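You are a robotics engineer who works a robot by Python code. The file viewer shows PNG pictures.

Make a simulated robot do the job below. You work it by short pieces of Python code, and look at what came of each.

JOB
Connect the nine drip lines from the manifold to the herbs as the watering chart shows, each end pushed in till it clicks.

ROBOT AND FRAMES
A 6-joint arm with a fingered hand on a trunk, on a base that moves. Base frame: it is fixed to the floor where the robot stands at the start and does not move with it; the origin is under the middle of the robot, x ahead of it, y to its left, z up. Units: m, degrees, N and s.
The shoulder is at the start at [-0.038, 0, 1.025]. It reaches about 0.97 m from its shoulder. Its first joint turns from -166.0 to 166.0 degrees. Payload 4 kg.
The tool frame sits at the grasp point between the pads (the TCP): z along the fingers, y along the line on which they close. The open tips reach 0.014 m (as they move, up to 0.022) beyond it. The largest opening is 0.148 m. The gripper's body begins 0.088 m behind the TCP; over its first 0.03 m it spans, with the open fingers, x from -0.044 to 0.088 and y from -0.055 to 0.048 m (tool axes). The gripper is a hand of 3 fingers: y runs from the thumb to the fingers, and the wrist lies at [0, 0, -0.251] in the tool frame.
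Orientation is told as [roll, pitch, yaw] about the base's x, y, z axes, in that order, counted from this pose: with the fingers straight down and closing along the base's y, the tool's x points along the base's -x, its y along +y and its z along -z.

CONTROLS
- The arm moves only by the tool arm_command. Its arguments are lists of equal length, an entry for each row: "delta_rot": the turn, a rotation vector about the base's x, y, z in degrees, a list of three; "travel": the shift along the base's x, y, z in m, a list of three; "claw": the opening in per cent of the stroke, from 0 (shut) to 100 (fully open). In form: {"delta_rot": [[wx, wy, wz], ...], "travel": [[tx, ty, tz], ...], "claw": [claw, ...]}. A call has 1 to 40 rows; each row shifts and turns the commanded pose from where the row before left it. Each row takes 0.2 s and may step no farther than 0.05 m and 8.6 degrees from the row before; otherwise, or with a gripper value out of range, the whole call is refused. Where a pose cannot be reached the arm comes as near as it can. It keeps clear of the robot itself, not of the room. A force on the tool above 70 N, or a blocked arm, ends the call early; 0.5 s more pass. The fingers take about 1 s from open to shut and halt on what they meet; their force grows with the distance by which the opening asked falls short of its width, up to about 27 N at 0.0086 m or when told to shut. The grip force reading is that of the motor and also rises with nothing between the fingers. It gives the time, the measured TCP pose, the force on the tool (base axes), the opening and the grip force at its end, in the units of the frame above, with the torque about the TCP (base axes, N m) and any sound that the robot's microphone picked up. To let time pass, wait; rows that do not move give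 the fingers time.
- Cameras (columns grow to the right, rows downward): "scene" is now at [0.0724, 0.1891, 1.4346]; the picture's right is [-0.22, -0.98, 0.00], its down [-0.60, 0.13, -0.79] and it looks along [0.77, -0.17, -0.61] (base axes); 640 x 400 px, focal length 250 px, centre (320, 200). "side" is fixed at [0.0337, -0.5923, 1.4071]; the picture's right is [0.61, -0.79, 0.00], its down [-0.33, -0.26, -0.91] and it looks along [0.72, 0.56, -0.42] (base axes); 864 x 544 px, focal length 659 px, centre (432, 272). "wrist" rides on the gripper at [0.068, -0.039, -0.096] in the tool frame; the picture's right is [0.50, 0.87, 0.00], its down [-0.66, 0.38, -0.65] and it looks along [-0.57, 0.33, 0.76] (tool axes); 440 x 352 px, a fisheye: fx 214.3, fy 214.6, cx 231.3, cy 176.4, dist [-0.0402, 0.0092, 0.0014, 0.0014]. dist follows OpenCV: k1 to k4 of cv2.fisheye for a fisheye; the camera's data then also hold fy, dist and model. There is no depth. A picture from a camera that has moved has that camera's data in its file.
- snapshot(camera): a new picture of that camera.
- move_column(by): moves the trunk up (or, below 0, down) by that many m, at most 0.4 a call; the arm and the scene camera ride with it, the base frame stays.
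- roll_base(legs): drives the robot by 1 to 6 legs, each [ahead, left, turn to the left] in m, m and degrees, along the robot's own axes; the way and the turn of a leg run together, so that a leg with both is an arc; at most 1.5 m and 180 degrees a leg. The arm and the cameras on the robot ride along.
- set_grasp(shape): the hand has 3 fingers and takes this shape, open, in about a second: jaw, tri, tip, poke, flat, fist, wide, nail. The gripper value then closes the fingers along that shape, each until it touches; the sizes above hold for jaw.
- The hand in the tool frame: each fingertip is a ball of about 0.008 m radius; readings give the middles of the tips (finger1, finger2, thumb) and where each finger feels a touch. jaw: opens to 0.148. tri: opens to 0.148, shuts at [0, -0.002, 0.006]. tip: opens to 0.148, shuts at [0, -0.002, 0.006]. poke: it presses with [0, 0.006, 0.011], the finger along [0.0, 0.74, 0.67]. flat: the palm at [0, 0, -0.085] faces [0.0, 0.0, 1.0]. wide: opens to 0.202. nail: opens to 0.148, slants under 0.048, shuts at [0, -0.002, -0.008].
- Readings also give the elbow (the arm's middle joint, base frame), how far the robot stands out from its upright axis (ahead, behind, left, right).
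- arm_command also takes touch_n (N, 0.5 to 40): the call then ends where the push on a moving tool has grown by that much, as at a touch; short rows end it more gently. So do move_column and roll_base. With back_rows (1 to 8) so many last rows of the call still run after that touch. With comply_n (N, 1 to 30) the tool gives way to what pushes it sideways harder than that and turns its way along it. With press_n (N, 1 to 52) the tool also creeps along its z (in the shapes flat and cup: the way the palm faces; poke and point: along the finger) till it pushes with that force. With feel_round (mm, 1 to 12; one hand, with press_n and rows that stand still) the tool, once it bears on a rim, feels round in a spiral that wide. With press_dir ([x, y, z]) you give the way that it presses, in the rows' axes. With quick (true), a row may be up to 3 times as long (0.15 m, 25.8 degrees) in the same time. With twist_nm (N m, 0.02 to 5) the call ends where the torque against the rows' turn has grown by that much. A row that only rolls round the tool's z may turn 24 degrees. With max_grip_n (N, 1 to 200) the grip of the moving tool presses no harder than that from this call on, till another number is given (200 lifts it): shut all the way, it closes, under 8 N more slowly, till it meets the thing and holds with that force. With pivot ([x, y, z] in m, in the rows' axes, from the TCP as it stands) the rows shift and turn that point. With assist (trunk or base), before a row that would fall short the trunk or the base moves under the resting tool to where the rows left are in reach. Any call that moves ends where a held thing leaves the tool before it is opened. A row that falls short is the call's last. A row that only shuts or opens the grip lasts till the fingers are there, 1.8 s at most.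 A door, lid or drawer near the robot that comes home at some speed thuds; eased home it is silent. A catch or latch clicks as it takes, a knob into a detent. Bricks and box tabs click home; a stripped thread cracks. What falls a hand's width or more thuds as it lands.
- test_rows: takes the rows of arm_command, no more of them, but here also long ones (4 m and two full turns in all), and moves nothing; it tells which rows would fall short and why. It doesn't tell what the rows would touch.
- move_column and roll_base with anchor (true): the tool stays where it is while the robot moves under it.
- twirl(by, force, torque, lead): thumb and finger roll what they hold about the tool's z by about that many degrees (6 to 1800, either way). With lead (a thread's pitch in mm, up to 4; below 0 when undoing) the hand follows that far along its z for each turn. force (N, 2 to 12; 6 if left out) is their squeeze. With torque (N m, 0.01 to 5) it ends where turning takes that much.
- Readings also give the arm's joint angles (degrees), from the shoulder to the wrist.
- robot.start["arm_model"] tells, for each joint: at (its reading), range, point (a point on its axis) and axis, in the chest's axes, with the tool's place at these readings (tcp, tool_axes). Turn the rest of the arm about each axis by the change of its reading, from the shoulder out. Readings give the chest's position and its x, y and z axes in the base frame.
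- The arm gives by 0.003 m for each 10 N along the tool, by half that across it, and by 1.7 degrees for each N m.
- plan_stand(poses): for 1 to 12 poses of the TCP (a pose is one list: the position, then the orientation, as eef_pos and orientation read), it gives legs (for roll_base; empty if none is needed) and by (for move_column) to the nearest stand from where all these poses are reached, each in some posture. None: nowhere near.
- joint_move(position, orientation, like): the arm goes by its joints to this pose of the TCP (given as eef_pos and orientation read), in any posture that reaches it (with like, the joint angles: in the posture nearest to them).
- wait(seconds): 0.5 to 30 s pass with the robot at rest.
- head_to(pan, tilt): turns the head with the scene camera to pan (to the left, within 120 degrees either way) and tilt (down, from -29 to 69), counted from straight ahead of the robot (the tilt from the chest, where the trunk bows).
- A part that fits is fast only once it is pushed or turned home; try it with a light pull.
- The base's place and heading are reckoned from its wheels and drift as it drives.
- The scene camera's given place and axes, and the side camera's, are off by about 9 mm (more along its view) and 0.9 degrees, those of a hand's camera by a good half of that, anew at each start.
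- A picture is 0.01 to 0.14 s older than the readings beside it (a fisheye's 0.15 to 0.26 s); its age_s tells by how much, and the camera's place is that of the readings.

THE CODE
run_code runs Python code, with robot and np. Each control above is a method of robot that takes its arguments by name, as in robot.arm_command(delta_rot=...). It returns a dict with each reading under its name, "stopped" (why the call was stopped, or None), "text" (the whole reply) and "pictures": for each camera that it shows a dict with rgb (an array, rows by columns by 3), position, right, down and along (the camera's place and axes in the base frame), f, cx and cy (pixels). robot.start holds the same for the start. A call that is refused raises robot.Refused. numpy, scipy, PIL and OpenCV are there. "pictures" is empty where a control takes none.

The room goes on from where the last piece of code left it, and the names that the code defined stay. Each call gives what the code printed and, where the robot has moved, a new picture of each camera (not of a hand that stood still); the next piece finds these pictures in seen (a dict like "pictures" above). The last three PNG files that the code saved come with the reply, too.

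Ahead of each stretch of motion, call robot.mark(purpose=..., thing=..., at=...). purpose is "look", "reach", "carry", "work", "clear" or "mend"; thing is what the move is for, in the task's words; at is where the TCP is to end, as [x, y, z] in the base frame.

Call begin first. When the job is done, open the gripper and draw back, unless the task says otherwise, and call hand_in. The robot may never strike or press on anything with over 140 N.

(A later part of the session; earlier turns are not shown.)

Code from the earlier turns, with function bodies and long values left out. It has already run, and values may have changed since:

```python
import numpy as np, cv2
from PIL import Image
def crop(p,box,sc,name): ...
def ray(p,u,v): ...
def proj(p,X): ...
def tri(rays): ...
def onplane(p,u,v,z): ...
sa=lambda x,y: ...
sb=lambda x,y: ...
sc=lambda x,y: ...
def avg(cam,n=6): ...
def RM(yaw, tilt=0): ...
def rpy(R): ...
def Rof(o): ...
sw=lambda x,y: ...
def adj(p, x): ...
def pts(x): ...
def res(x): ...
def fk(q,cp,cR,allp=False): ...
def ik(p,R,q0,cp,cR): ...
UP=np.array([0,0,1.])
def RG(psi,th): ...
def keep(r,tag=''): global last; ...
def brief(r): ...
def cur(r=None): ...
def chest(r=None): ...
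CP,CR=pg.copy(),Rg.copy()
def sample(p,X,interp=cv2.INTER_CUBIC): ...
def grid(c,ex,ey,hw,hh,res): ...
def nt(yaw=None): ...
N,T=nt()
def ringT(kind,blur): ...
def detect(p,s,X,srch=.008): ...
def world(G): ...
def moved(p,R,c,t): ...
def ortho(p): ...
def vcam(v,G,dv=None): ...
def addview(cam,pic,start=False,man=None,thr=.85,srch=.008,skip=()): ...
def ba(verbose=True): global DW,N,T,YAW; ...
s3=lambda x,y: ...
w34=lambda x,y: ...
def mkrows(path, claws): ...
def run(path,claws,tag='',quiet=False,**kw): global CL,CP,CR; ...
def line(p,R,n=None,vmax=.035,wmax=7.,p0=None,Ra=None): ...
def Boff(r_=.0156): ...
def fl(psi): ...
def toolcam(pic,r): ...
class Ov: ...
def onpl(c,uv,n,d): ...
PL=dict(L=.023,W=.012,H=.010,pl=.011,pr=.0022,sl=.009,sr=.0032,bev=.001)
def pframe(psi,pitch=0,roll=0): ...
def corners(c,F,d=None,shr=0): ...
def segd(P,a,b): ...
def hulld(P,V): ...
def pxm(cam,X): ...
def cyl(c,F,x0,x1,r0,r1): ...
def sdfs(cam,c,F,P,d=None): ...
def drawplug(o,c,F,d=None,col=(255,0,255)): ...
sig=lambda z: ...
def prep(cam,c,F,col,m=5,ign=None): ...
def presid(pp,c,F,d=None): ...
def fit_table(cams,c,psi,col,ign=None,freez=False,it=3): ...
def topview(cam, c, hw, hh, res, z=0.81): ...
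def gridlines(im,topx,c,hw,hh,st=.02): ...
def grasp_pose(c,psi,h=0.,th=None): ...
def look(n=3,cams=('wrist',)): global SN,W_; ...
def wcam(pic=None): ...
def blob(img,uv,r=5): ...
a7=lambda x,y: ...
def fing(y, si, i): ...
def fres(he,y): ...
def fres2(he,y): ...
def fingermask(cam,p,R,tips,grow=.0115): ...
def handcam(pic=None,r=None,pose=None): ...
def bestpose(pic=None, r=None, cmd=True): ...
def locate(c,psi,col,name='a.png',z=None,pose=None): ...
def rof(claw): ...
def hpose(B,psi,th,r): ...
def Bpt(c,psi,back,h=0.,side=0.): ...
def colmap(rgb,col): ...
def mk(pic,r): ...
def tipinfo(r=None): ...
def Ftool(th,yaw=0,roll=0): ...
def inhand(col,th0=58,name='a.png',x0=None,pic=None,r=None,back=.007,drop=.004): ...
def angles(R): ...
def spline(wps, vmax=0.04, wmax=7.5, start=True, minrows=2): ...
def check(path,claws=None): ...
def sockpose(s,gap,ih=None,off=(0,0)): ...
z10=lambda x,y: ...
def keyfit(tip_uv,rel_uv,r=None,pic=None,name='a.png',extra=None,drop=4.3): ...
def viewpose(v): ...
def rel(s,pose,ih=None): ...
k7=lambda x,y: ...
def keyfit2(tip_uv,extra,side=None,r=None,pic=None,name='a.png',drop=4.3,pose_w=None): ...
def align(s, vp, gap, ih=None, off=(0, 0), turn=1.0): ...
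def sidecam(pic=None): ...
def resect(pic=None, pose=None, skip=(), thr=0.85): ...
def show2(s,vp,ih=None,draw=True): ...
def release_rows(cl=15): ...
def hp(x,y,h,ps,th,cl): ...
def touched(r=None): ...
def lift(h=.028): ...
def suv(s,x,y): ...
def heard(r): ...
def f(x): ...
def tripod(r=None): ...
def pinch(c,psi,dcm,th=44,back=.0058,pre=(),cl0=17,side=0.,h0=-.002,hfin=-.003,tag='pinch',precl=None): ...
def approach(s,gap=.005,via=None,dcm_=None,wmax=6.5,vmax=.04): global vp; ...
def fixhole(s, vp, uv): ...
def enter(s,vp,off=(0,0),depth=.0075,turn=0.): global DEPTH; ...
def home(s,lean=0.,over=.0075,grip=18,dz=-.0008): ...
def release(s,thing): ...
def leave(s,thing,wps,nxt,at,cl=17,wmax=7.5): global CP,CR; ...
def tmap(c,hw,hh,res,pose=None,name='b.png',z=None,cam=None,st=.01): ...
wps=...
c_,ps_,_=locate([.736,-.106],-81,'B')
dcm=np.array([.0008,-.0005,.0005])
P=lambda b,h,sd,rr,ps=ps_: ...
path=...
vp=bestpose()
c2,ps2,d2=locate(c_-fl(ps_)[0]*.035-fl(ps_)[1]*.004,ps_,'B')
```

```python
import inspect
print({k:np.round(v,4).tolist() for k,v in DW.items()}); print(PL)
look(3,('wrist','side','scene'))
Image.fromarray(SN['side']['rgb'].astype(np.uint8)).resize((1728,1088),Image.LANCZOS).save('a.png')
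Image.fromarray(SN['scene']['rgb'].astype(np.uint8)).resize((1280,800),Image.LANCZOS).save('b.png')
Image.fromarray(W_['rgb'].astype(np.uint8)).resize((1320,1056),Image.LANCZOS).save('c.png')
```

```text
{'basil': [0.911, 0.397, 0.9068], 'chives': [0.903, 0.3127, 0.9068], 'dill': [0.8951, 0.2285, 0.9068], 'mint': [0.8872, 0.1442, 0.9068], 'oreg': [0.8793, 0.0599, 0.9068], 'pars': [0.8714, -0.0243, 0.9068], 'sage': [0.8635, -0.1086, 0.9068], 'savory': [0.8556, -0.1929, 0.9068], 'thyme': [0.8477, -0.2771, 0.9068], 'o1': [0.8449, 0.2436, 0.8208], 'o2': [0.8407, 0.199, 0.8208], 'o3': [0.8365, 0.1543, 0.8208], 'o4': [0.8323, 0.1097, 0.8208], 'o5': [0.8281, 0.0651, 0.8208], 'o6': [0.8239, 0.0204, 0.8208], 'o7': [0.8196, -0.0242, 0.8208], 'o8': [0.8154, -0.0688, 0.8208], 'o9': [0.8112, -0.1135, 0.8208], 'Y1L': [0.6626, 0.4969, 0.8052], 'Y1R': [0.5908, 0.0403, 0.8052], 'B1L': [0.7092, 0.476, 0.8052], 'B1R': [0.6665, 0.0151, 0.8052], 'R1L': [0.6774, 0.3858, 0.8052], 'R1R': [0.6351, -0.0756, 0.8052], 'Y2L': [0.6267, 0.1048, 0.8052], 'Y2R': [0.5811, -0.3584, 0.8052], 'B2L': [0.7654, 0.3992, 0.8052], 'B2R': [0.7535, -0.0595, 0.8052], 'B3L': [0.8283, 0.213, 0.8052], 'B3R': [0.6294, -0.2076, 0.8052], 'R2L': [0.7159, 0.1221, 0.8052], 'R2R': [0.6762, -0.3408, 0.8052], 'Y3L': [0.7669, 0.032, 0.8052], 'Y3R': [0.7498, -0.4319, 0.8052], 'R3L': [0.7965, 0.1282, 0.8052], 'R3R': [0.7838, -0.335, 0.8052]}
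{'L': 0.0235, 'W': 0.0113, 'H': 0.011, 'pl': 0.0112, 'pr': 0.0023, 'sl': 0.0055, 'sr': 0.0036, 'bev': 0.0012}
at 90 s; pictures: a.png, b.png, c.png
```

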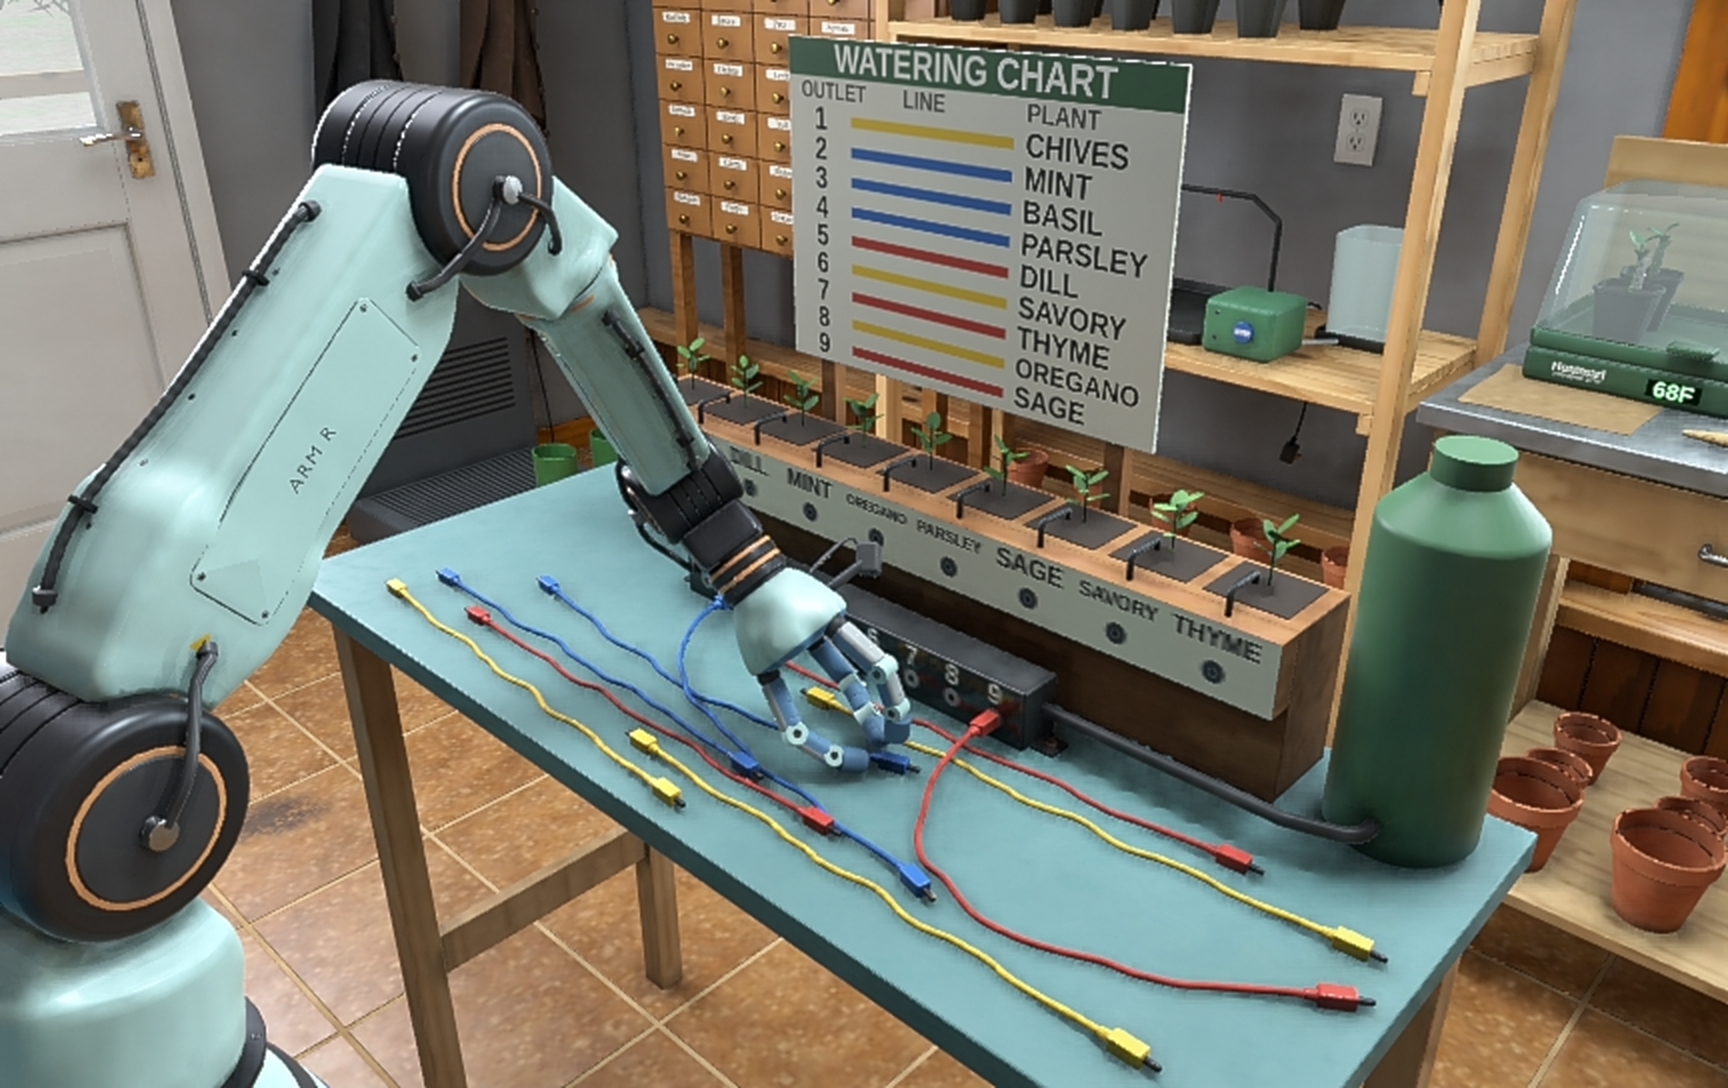

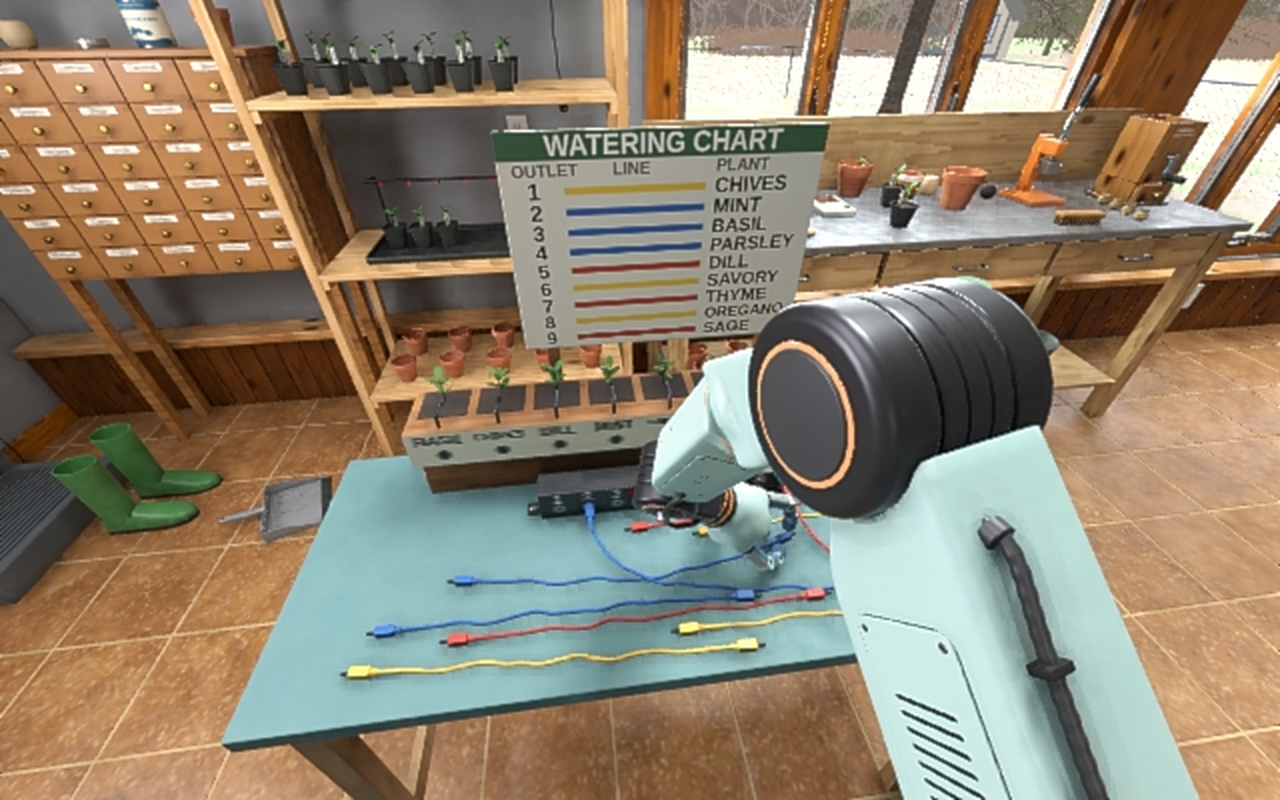

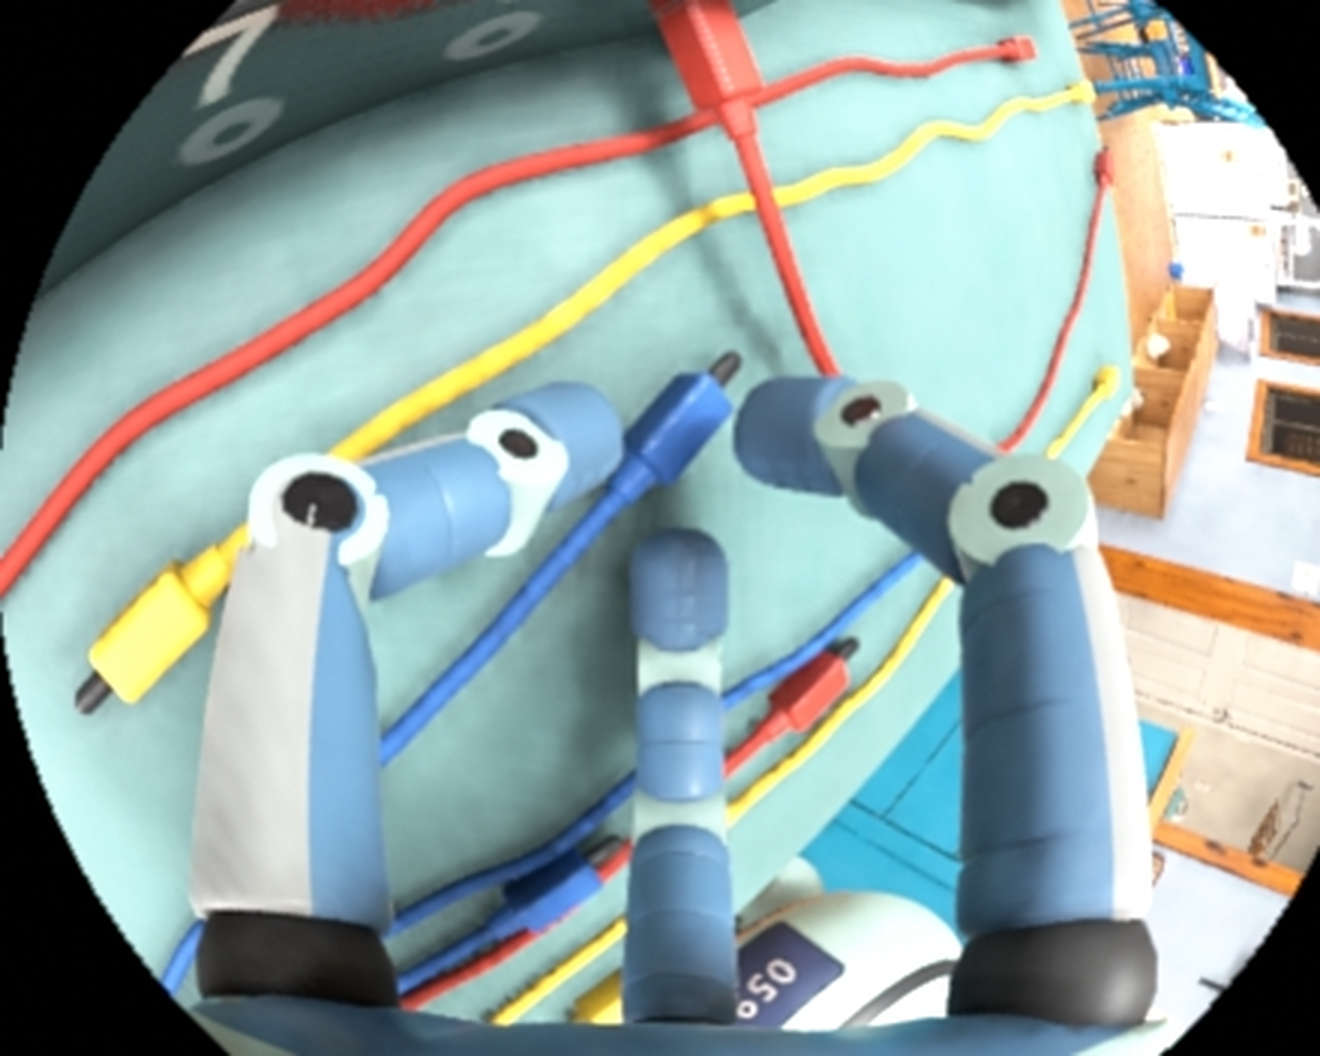

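```python
dcm=np.array([0,-.0007,0.])
robot.mark(purpose="reach",thing="blue drip line end",at=[float(v) for v in hpose(Bpt(c2,ps2,.0058,-.003),ps2,44,.0162)[0]])
pre=[hpose(Bpt(c2,ps2,.012,.0015)+dcm,-79.5,44,rof(17)),hpose(Bpt(c2,ps2,.008,.0005)+dcm,ps2,44,rof(17))]
print(CP,[p[0] for p in pre])
ok=pinch(c2,ps2,dcm,pre=pre); print(ok)
look(3,('wrist',)); Ov(handcam(),(165,115,275,205),10).save('a.png')
```

```text
[ 0.7256 -0.057   0.8249] [array([ 0.7267, -0.0668,  0.8229]), array([ 0.7277, -0.0706,  0.8219])]
t 92.6 stop None p [0.7286, -0.0712, 0.8176] o [25.9, 37.0, 141.0] F [0.0, -0.1, 3.8] M [-0.04, -0.05, 0.0] open 0.016 gf 7.5
  tips [[0.0048, 0.003, 0.0008], [-0.01, 0.0077, 0.0044], [-0.0007, -0.0125, 0.0034]] q [-6.8, 31.3, 0.0, 108.0, 112.8, -50.3, 19.4]
   ['mean force: [0.06, -0.19, 3.88]', 'touch: [[-0.0006, 0.0062, 0.0106], [-0.0071, 0.0033, 0.0043], [-0.0031, -0.0086, 0.0067]]', "joints allow a turn about the tool's z of: [150.0, -190.0]"]
  p-cmd mm [0.8 0.  0.8] rot [-0.09  0.05 -0.17]
    top u,l,z mm [ 5.7 -0.2  0.8] height over table 20.7
    right u,l,z mm [ -4.8 -11.7   4.4] height over table 10.8
    left u,l,z mm [-6.9 10.5  3.4] height over table 10.1
    touch top [ 2.6 -5.7 10.6] height 11.5
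    touch right [-4.5 -6.4  4.3] height 11.1
    touch left [-7.   5.9  6.7] height 7.6
gf 10.6 F [-0.1, -0.4, 3.3] open 0.0156
    top u,l,z mm [ 4.8 -0.6  0.6] height over table 20.5
    right u,l,z mm [ -5.1 -10.9   4.1] height over table 11.1
    left u,l,z mm [-6.9 10.5  3.4] height over table 10.4
    touch top [ 1.7 -5.   8. ] height 13.1
    touch right [-5.3 -5.2  4.3] height 10.8
    touch left [-7.1  5.9  6.2] height 8.2
True
at 93 s; pictures: scene, wrist, side, a.png
```

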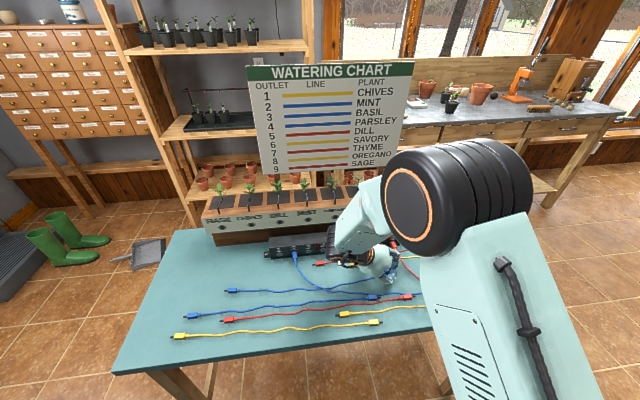

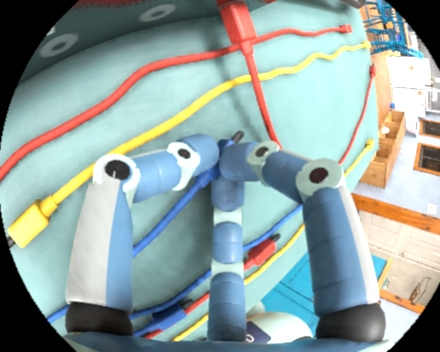

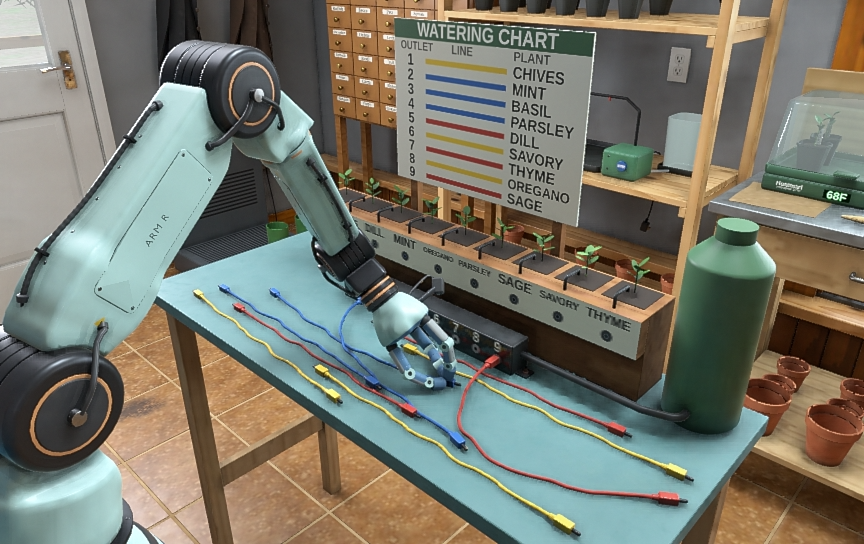

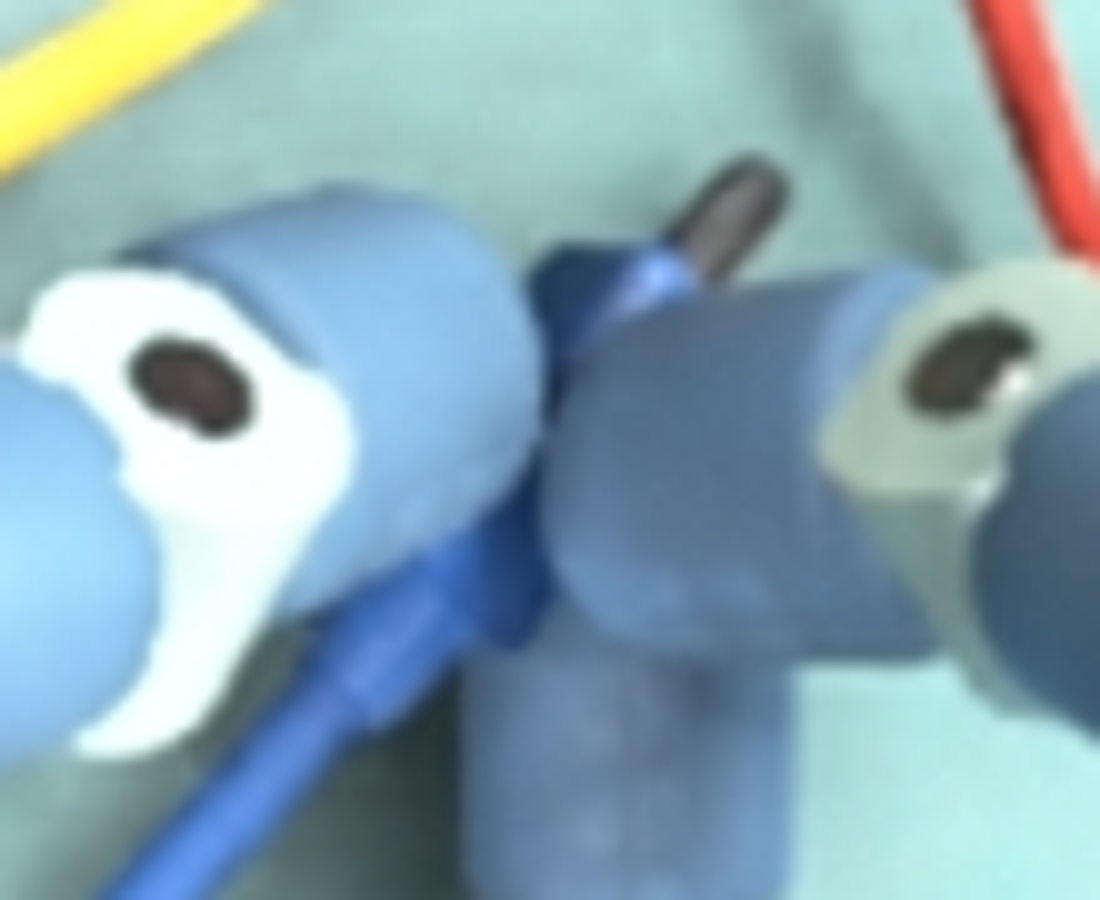

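```python
def lift(thing,at,back=0.,hs=(.002,.005,.010,.016,.020,.020,.020),side=0.):
    robot.mark(purpose="carry",thing=thing,at=[float(v) for v in at])
    p0=CP.copy(); f_,l_=fl(angles(CR)[0])
    r=run([(p0+UP*h+(-f_*back+l_*side)*(h/hs[-1])**2,CR) for h in hs],[0]*len(hs),'lift'); tipinfo()
    look(3,('wrist',)); Ov(handcam(),(165,115,275,205),10).save('a.png')
lift("blue drip line to outlet 3",DW['o3']-N*.03,back=.008)
```

```text
t 95.0 stop None p [0.7264, -0.0633, 0.8371] o [26.0, 36.9, 141.1] F [0.5, 0.6, -0.4] M [0.01, 0.0, 0.0] open 0.0157 gf 9.5
  tips [[0.0033, 0.0015, -0.0002], [-0.0107, 0.0055, 0.0042], [0.0001, -0.0138, 0.0049]] q [-7.7, 28.8, 0.0, 108.4, 114.9, -51.7, 17.1]
   ['mean force: [-0.07, -0.3, 0.35]', 'touch: [[-0.0027, 0.0042, 0.0056], [-0.0086, 0.002, 0.0044], [-0.0024, -0.0093, 0.0046]]', "joints allow a turn about the tool's z of: [150.0, -190.0]"]
  p-cmd mm [ 0.3  0.1 -0.2] rot [-0.09  0.18 -0.13]
    top u,l,z mm [ 3.6  0.4 -0.2] height over table 39.5
    right u,l,z mm [ -6.5 -10.1   4.2] height over table 29.3
    left u,l,z mm [-6.8 12.   4.9] height over table 28.5
    touch top [-0.2 -5.   5.6] height 32.6
    touch right [-6.4 -6.   4.4] height 29.2
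    touch left [-6.7  6.9  4.6] height 28.8
at 95 s; pictures: scene, wrist, side, a.png
```

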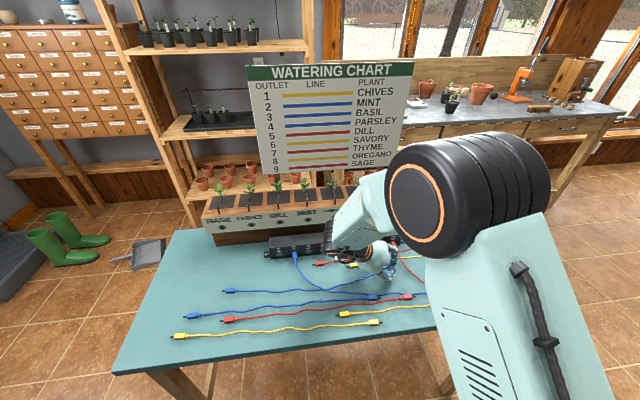

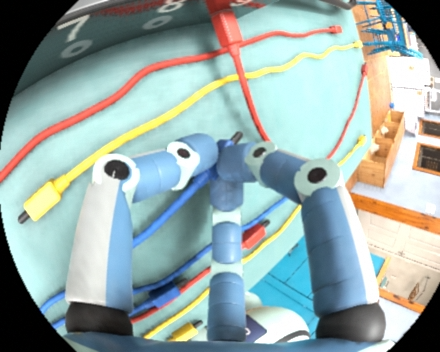

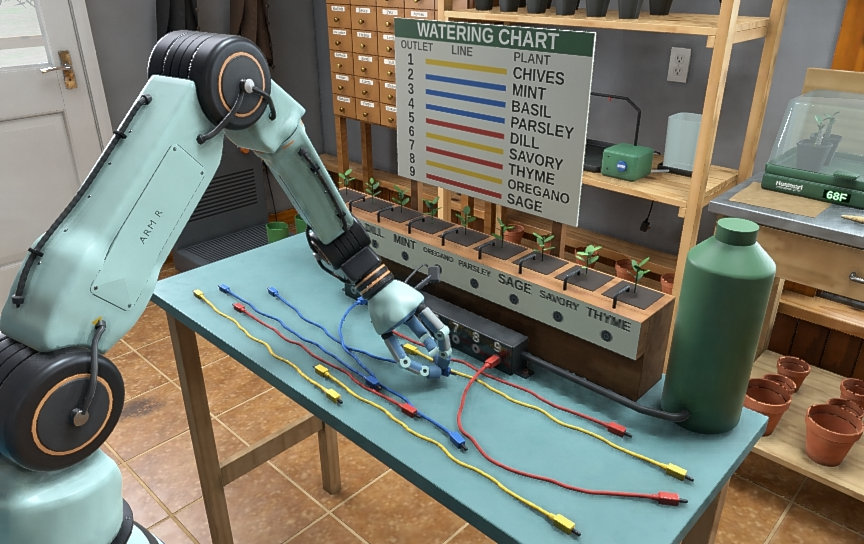

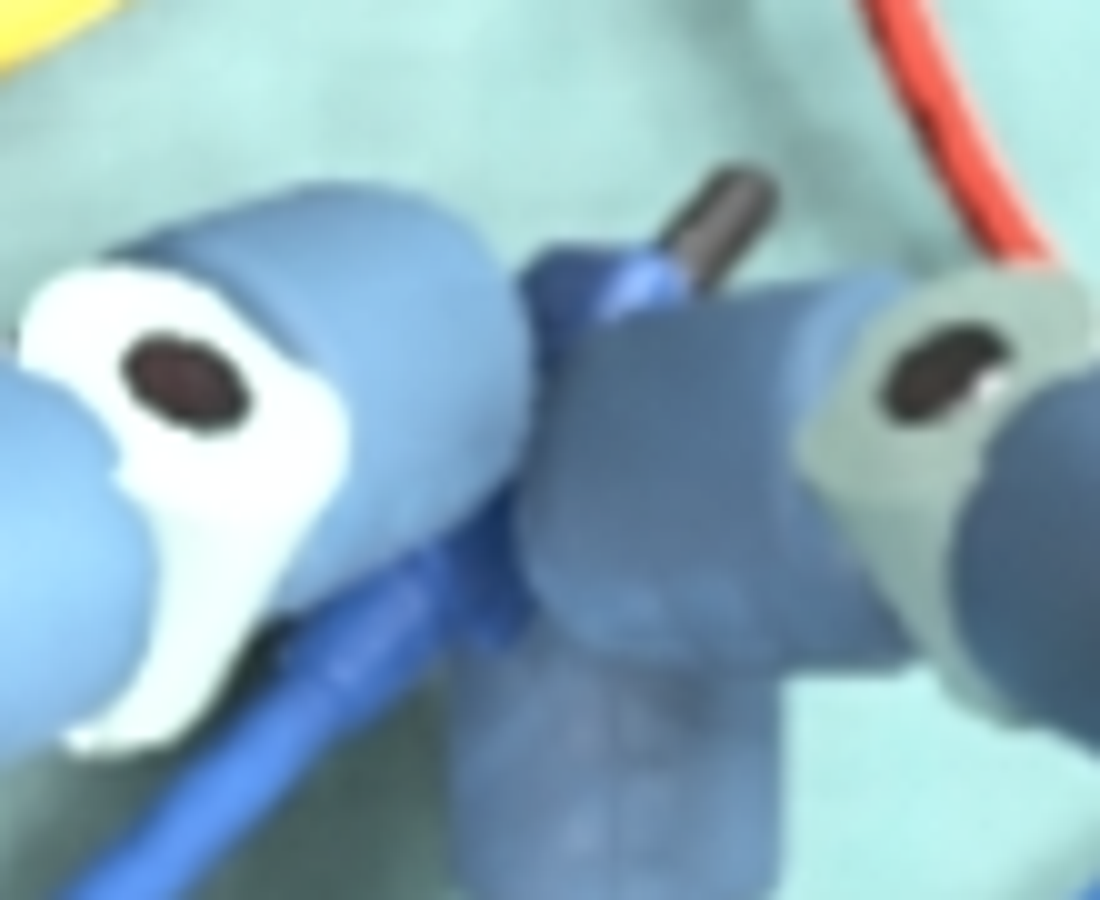

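```python
IH=keyfit2(z10(743,198),[((1,1,1),z10(655,262)),((1,1,-1),z10(555,255)),((-1,-1,1),z10(500,638))])
print(sockpose('o3',.006))
```

```text
in hand: th,yaw,roll,fwd,left,up [43.1  1.  -1.2  6.2 -0.1 -4.6] sd [1.9 1.4 3.8 0.6 0.5 1. ] res [-0.1  0.7 -0.4 -1.3  0.3 -1.5  0.2  1.  -0.8  0.2 -0.2 -0.1 -0.2 -0.2] tip u,l,z [11.5  1.2 27.8]
(array([0.8031, 0.1567, 0.8333]), np.float64(-6.325808363290696), np.float64(43.074652294666784))
at 95 s; pictures: a.png
```

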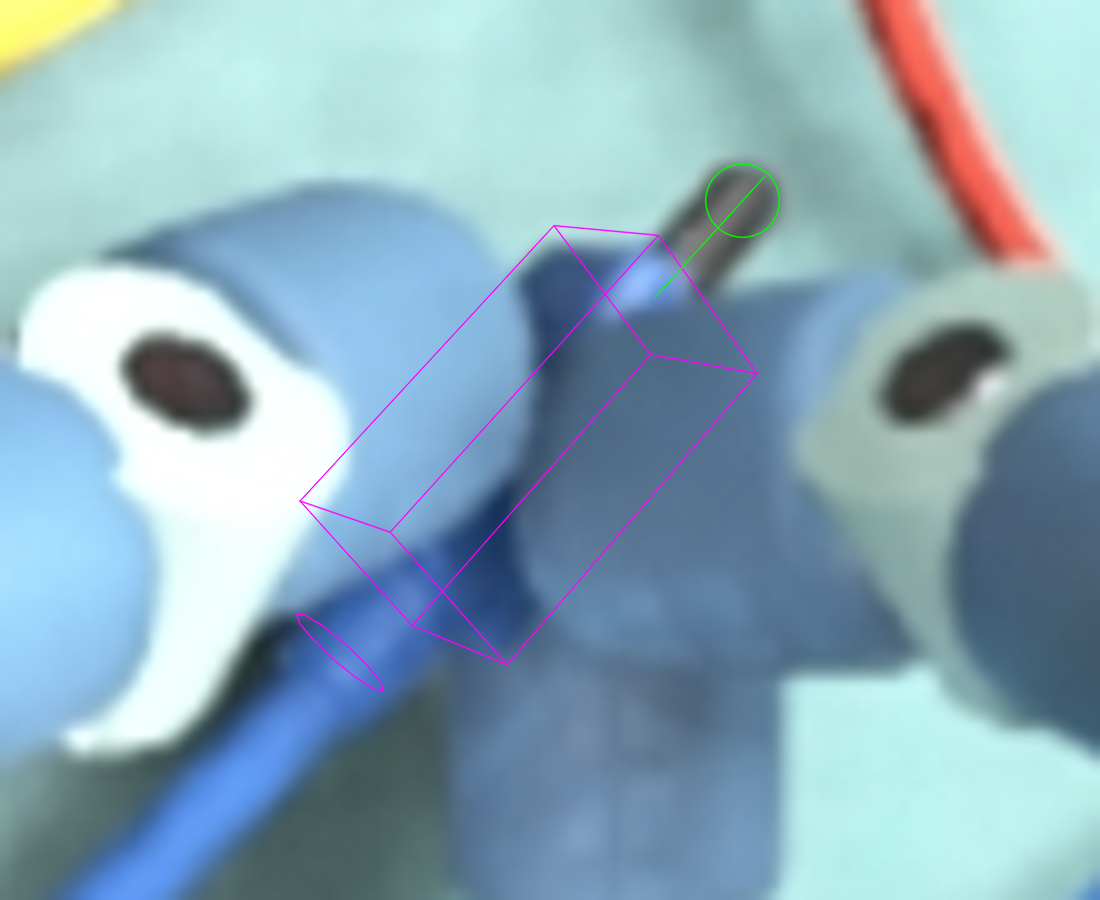

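```python
dcm=np.array([-.001,0,.0007])
robot.mark(purpose="carry",thing="blue drip line to outlet 3",at=[float(v) for v in sockpose('o3',.006)[0]])
approach('o3',gap=.006,via=lambda pg,ps,th:[(np.array([.738,-.02,.865]),-55,44),(np.array([.755,.07,.868]),-25,44),(np.array([.775,.145,.848]),ps-2,th)])
```

```text
15 rows: every row is in reach
fingertips at the last pose, as now bent (base frame): [[0.805, 0.157, 0.836], [0.8, 0.147, 0.827], [0.802, 0.17, 0.825]]
  qmin [-18.  17.   0. 110.  53. -51.  15.] qmax [ -8.  28.   0. 125. 114. -23.  25.] max step [1. 3. 0. 3. 6. 3. 2.]
t 98.5 stop None p [0.802, 0.159, 0.8334] o [25.5, 36.1, -147.7] F [-0.3, -0.6, 0.4] M [0.0, 0.0, 0.05] open 0.015 gf 9.4
  tips [[0.0033, 0.0015, -0.0002], [-0.0105, 0.0058, 0.004], [0.0001, -0.0138, 0.0049]] q [-17.8, 25.6, 0.0, 116.8, 55.3, -23.3, 22.7]
   ['mean force: [0.3, -0.42, -0.27]', 'touch: [-, [-0.008, 0.0005, 0.0045], [-0.0027, -0.0088, 0.0046]]', "joints allow a turn about the tool's z of: [150.0, -190.0]"]
  p-cmd mm [-0.1  2.3 -0.6] rot [-0.39 -0.06  0.04]
    top u,l,z mm [ 3.6  0.4 -0.2] height over table 35.7
    right u,l,z mm [ -6.2 -10.3   4. ] height over table 26.0
    left u,l,z mm [-6.8 12.   4.9] height over table 24.8
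    touch right [-6.7 -4.4  4.5] height 25.3
    touch left [-6.7  6.3  4.6] height 25.1
rings ['mint', 'oreg', 'pars', 'sage', 'savory', 'o3'] corr [-0.21  0.1  -0.05 -0.13 -1.84 -0.71] rms 0.75
o3 tip: gap 7.0 right 0.1 up -0.4 mm; axis right -0.0 up -0.0 deg
wrist origin (185, 95) x10; side origin (np.int64(353), np.int64(284)) x20 from column 900
at 99 s; pictures: scene, wrist, side, b.png, a.png
```

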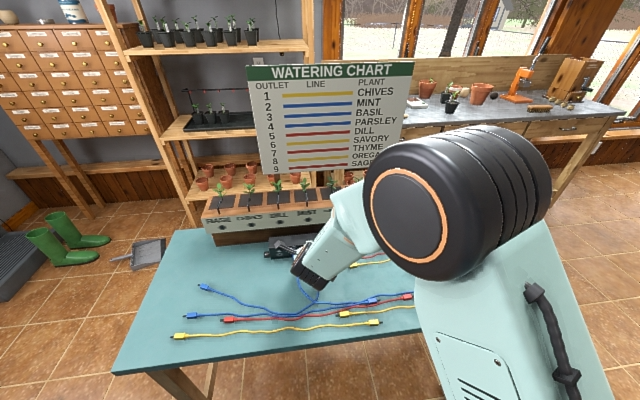

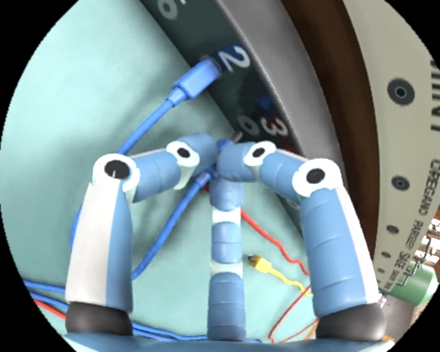

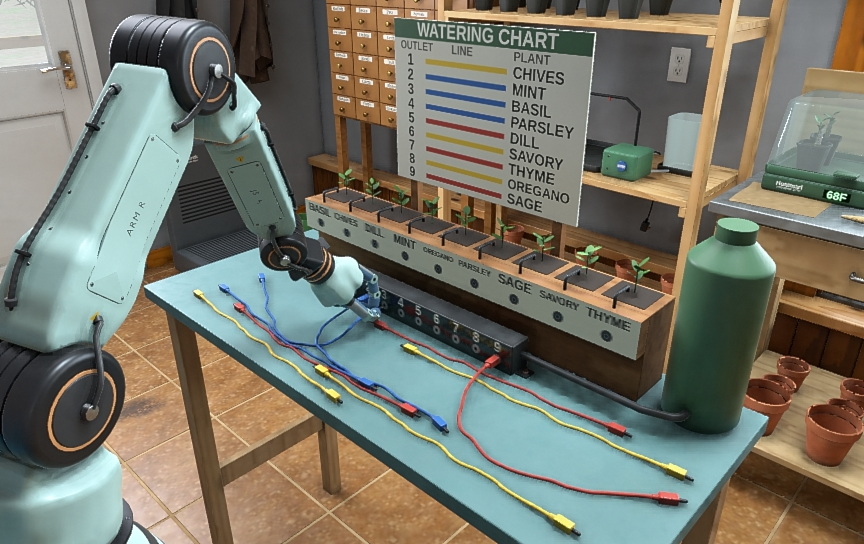

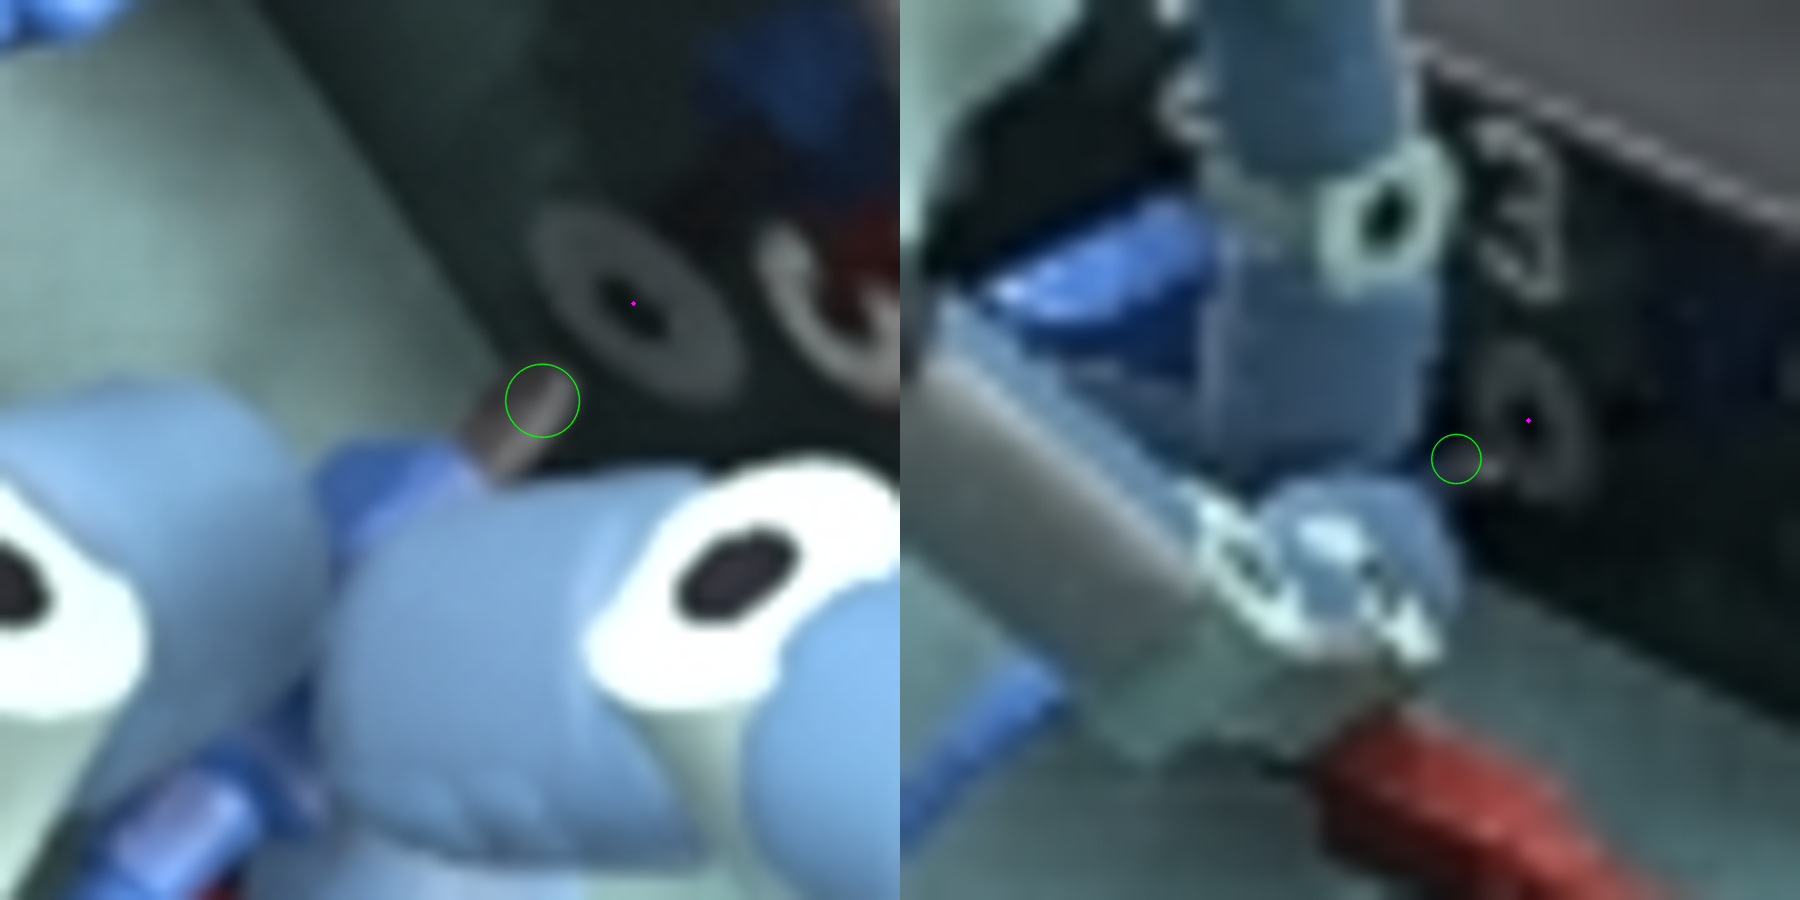

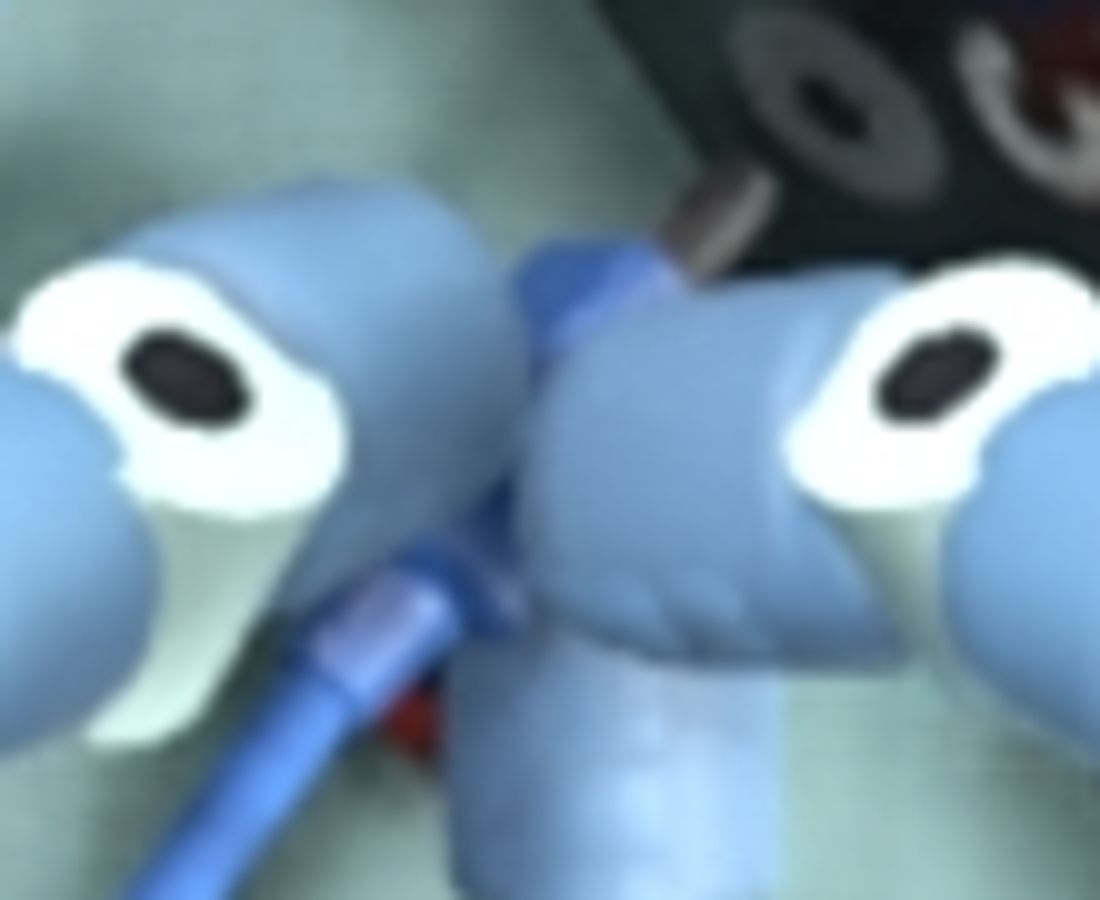

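```python
def sidezoom(s,n=10,gam=.55,name='c.png',hw=14,mark=True):
    pic=avg('side',n); cs=sidecam(pic); u=proj(cs,DW[s]).astype(int); box=(u[0]-30,u[1]-20,u[0]+15,u[1]+25)
    q=dict(cs); q['rgb']=(255*(pic['rgb']/255.)**gam).astype(np.uint8); o=Ov(q,box,20); o2=Ov(q,box,20)
    c=vp[0]+vp[1]@IH['c'];F=vp[1]@IH['F']; o.ball(c+F[:,0]*(PL['L']/2+PL['pl']-PL['pr']),PL['pr'],(0,255,0)); o.dot(DW[s]); drawplug(o,c,F)
    Image.fromarray(np.hstack([o.im,o2.im])).save(name)
sidezoom('o3')
```

```text
at 99 s; pictures: c.png
```

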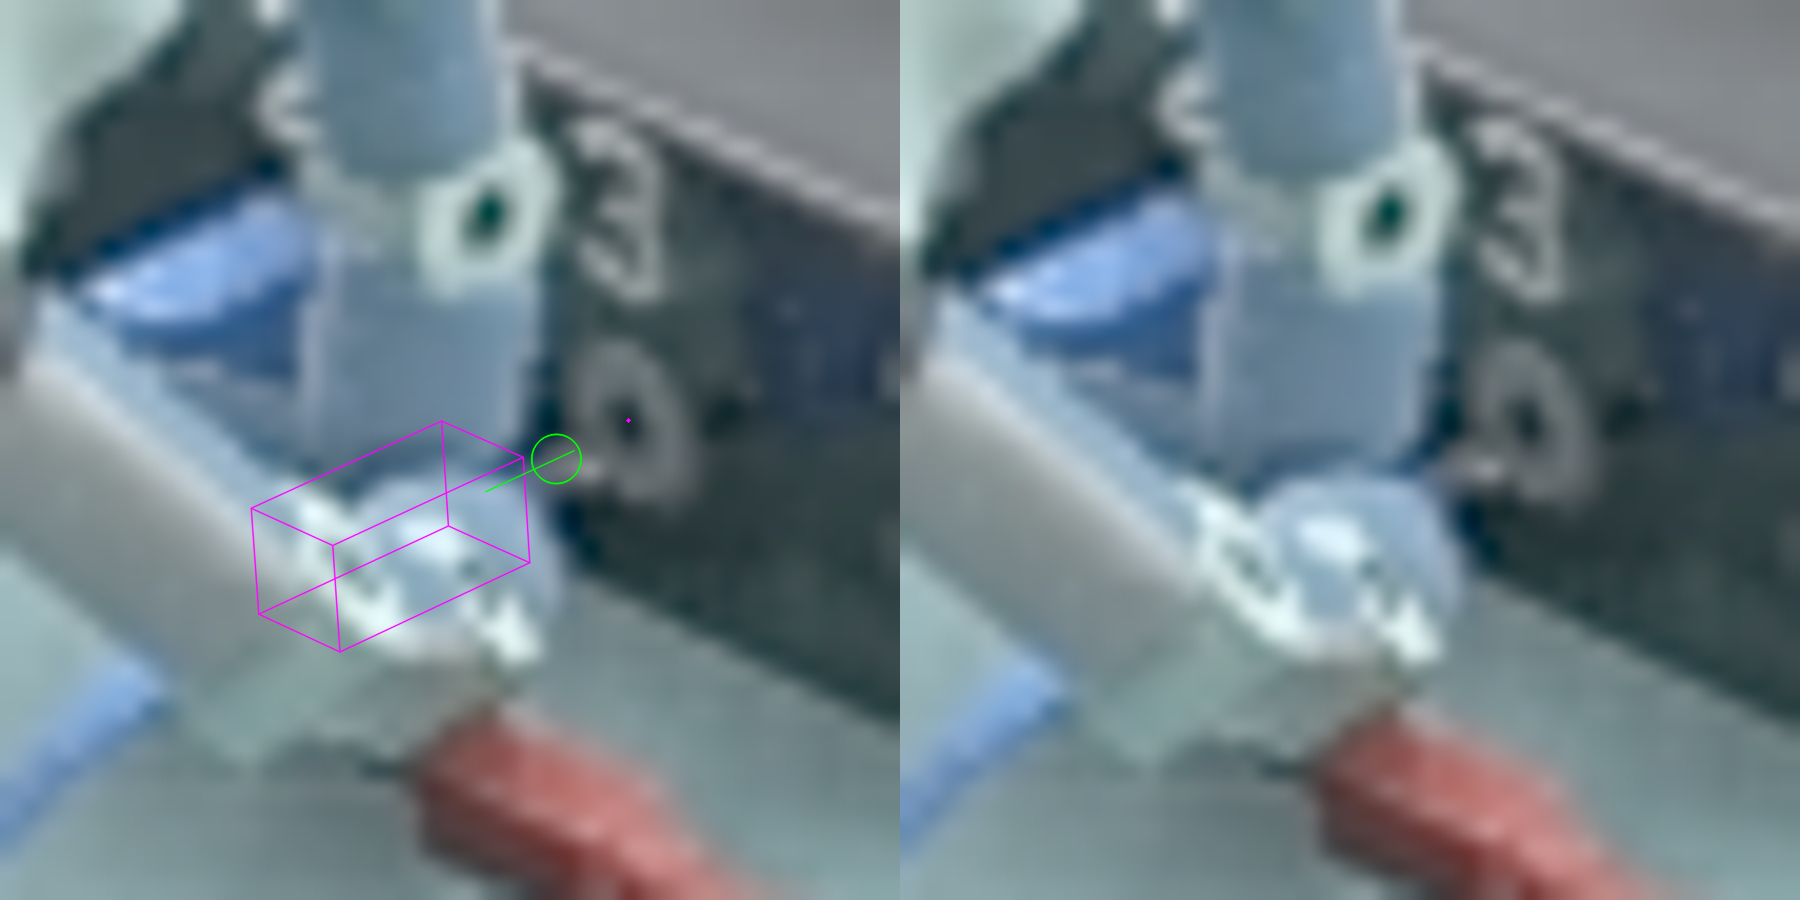

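```python
vp=fixhole('o3',vp,z10(833,104))
IH=keyfit2(z10(742,198),[((1,1,1),z10(648,252)),((1,1,-1),z10(553,252)),((-1,-1,1),z10(510,628)),((-1,1,1),z10(428,540))],side=suv('o3',1483,471),pose_w=vp)
rel('o3',vp)
```

```text
hole shift mm [ 0.03 -0.01  0.03]
in hand: th,yaw,roll,fwd,left,up [45.7  0.9 -1.7  7.2 -0.7 -5. ] sd [1.3 1.  3.5 0.3 0.4 0.8] res [-0.4  0.5 -1.6  0.2  0.9 -0.7  0.8 -1.   1.   1.4 -1.2 -1.6 -0.7  0.2 -0.2  0.  -1.1 -0.5] tip u,l,z [11.   0.5 29.5]
o3 tip: gap 6.2 right 0.9 up -2.0 mm; axis right 0.1 up -2.7 deg
at 99 s; pictures: a.png
```

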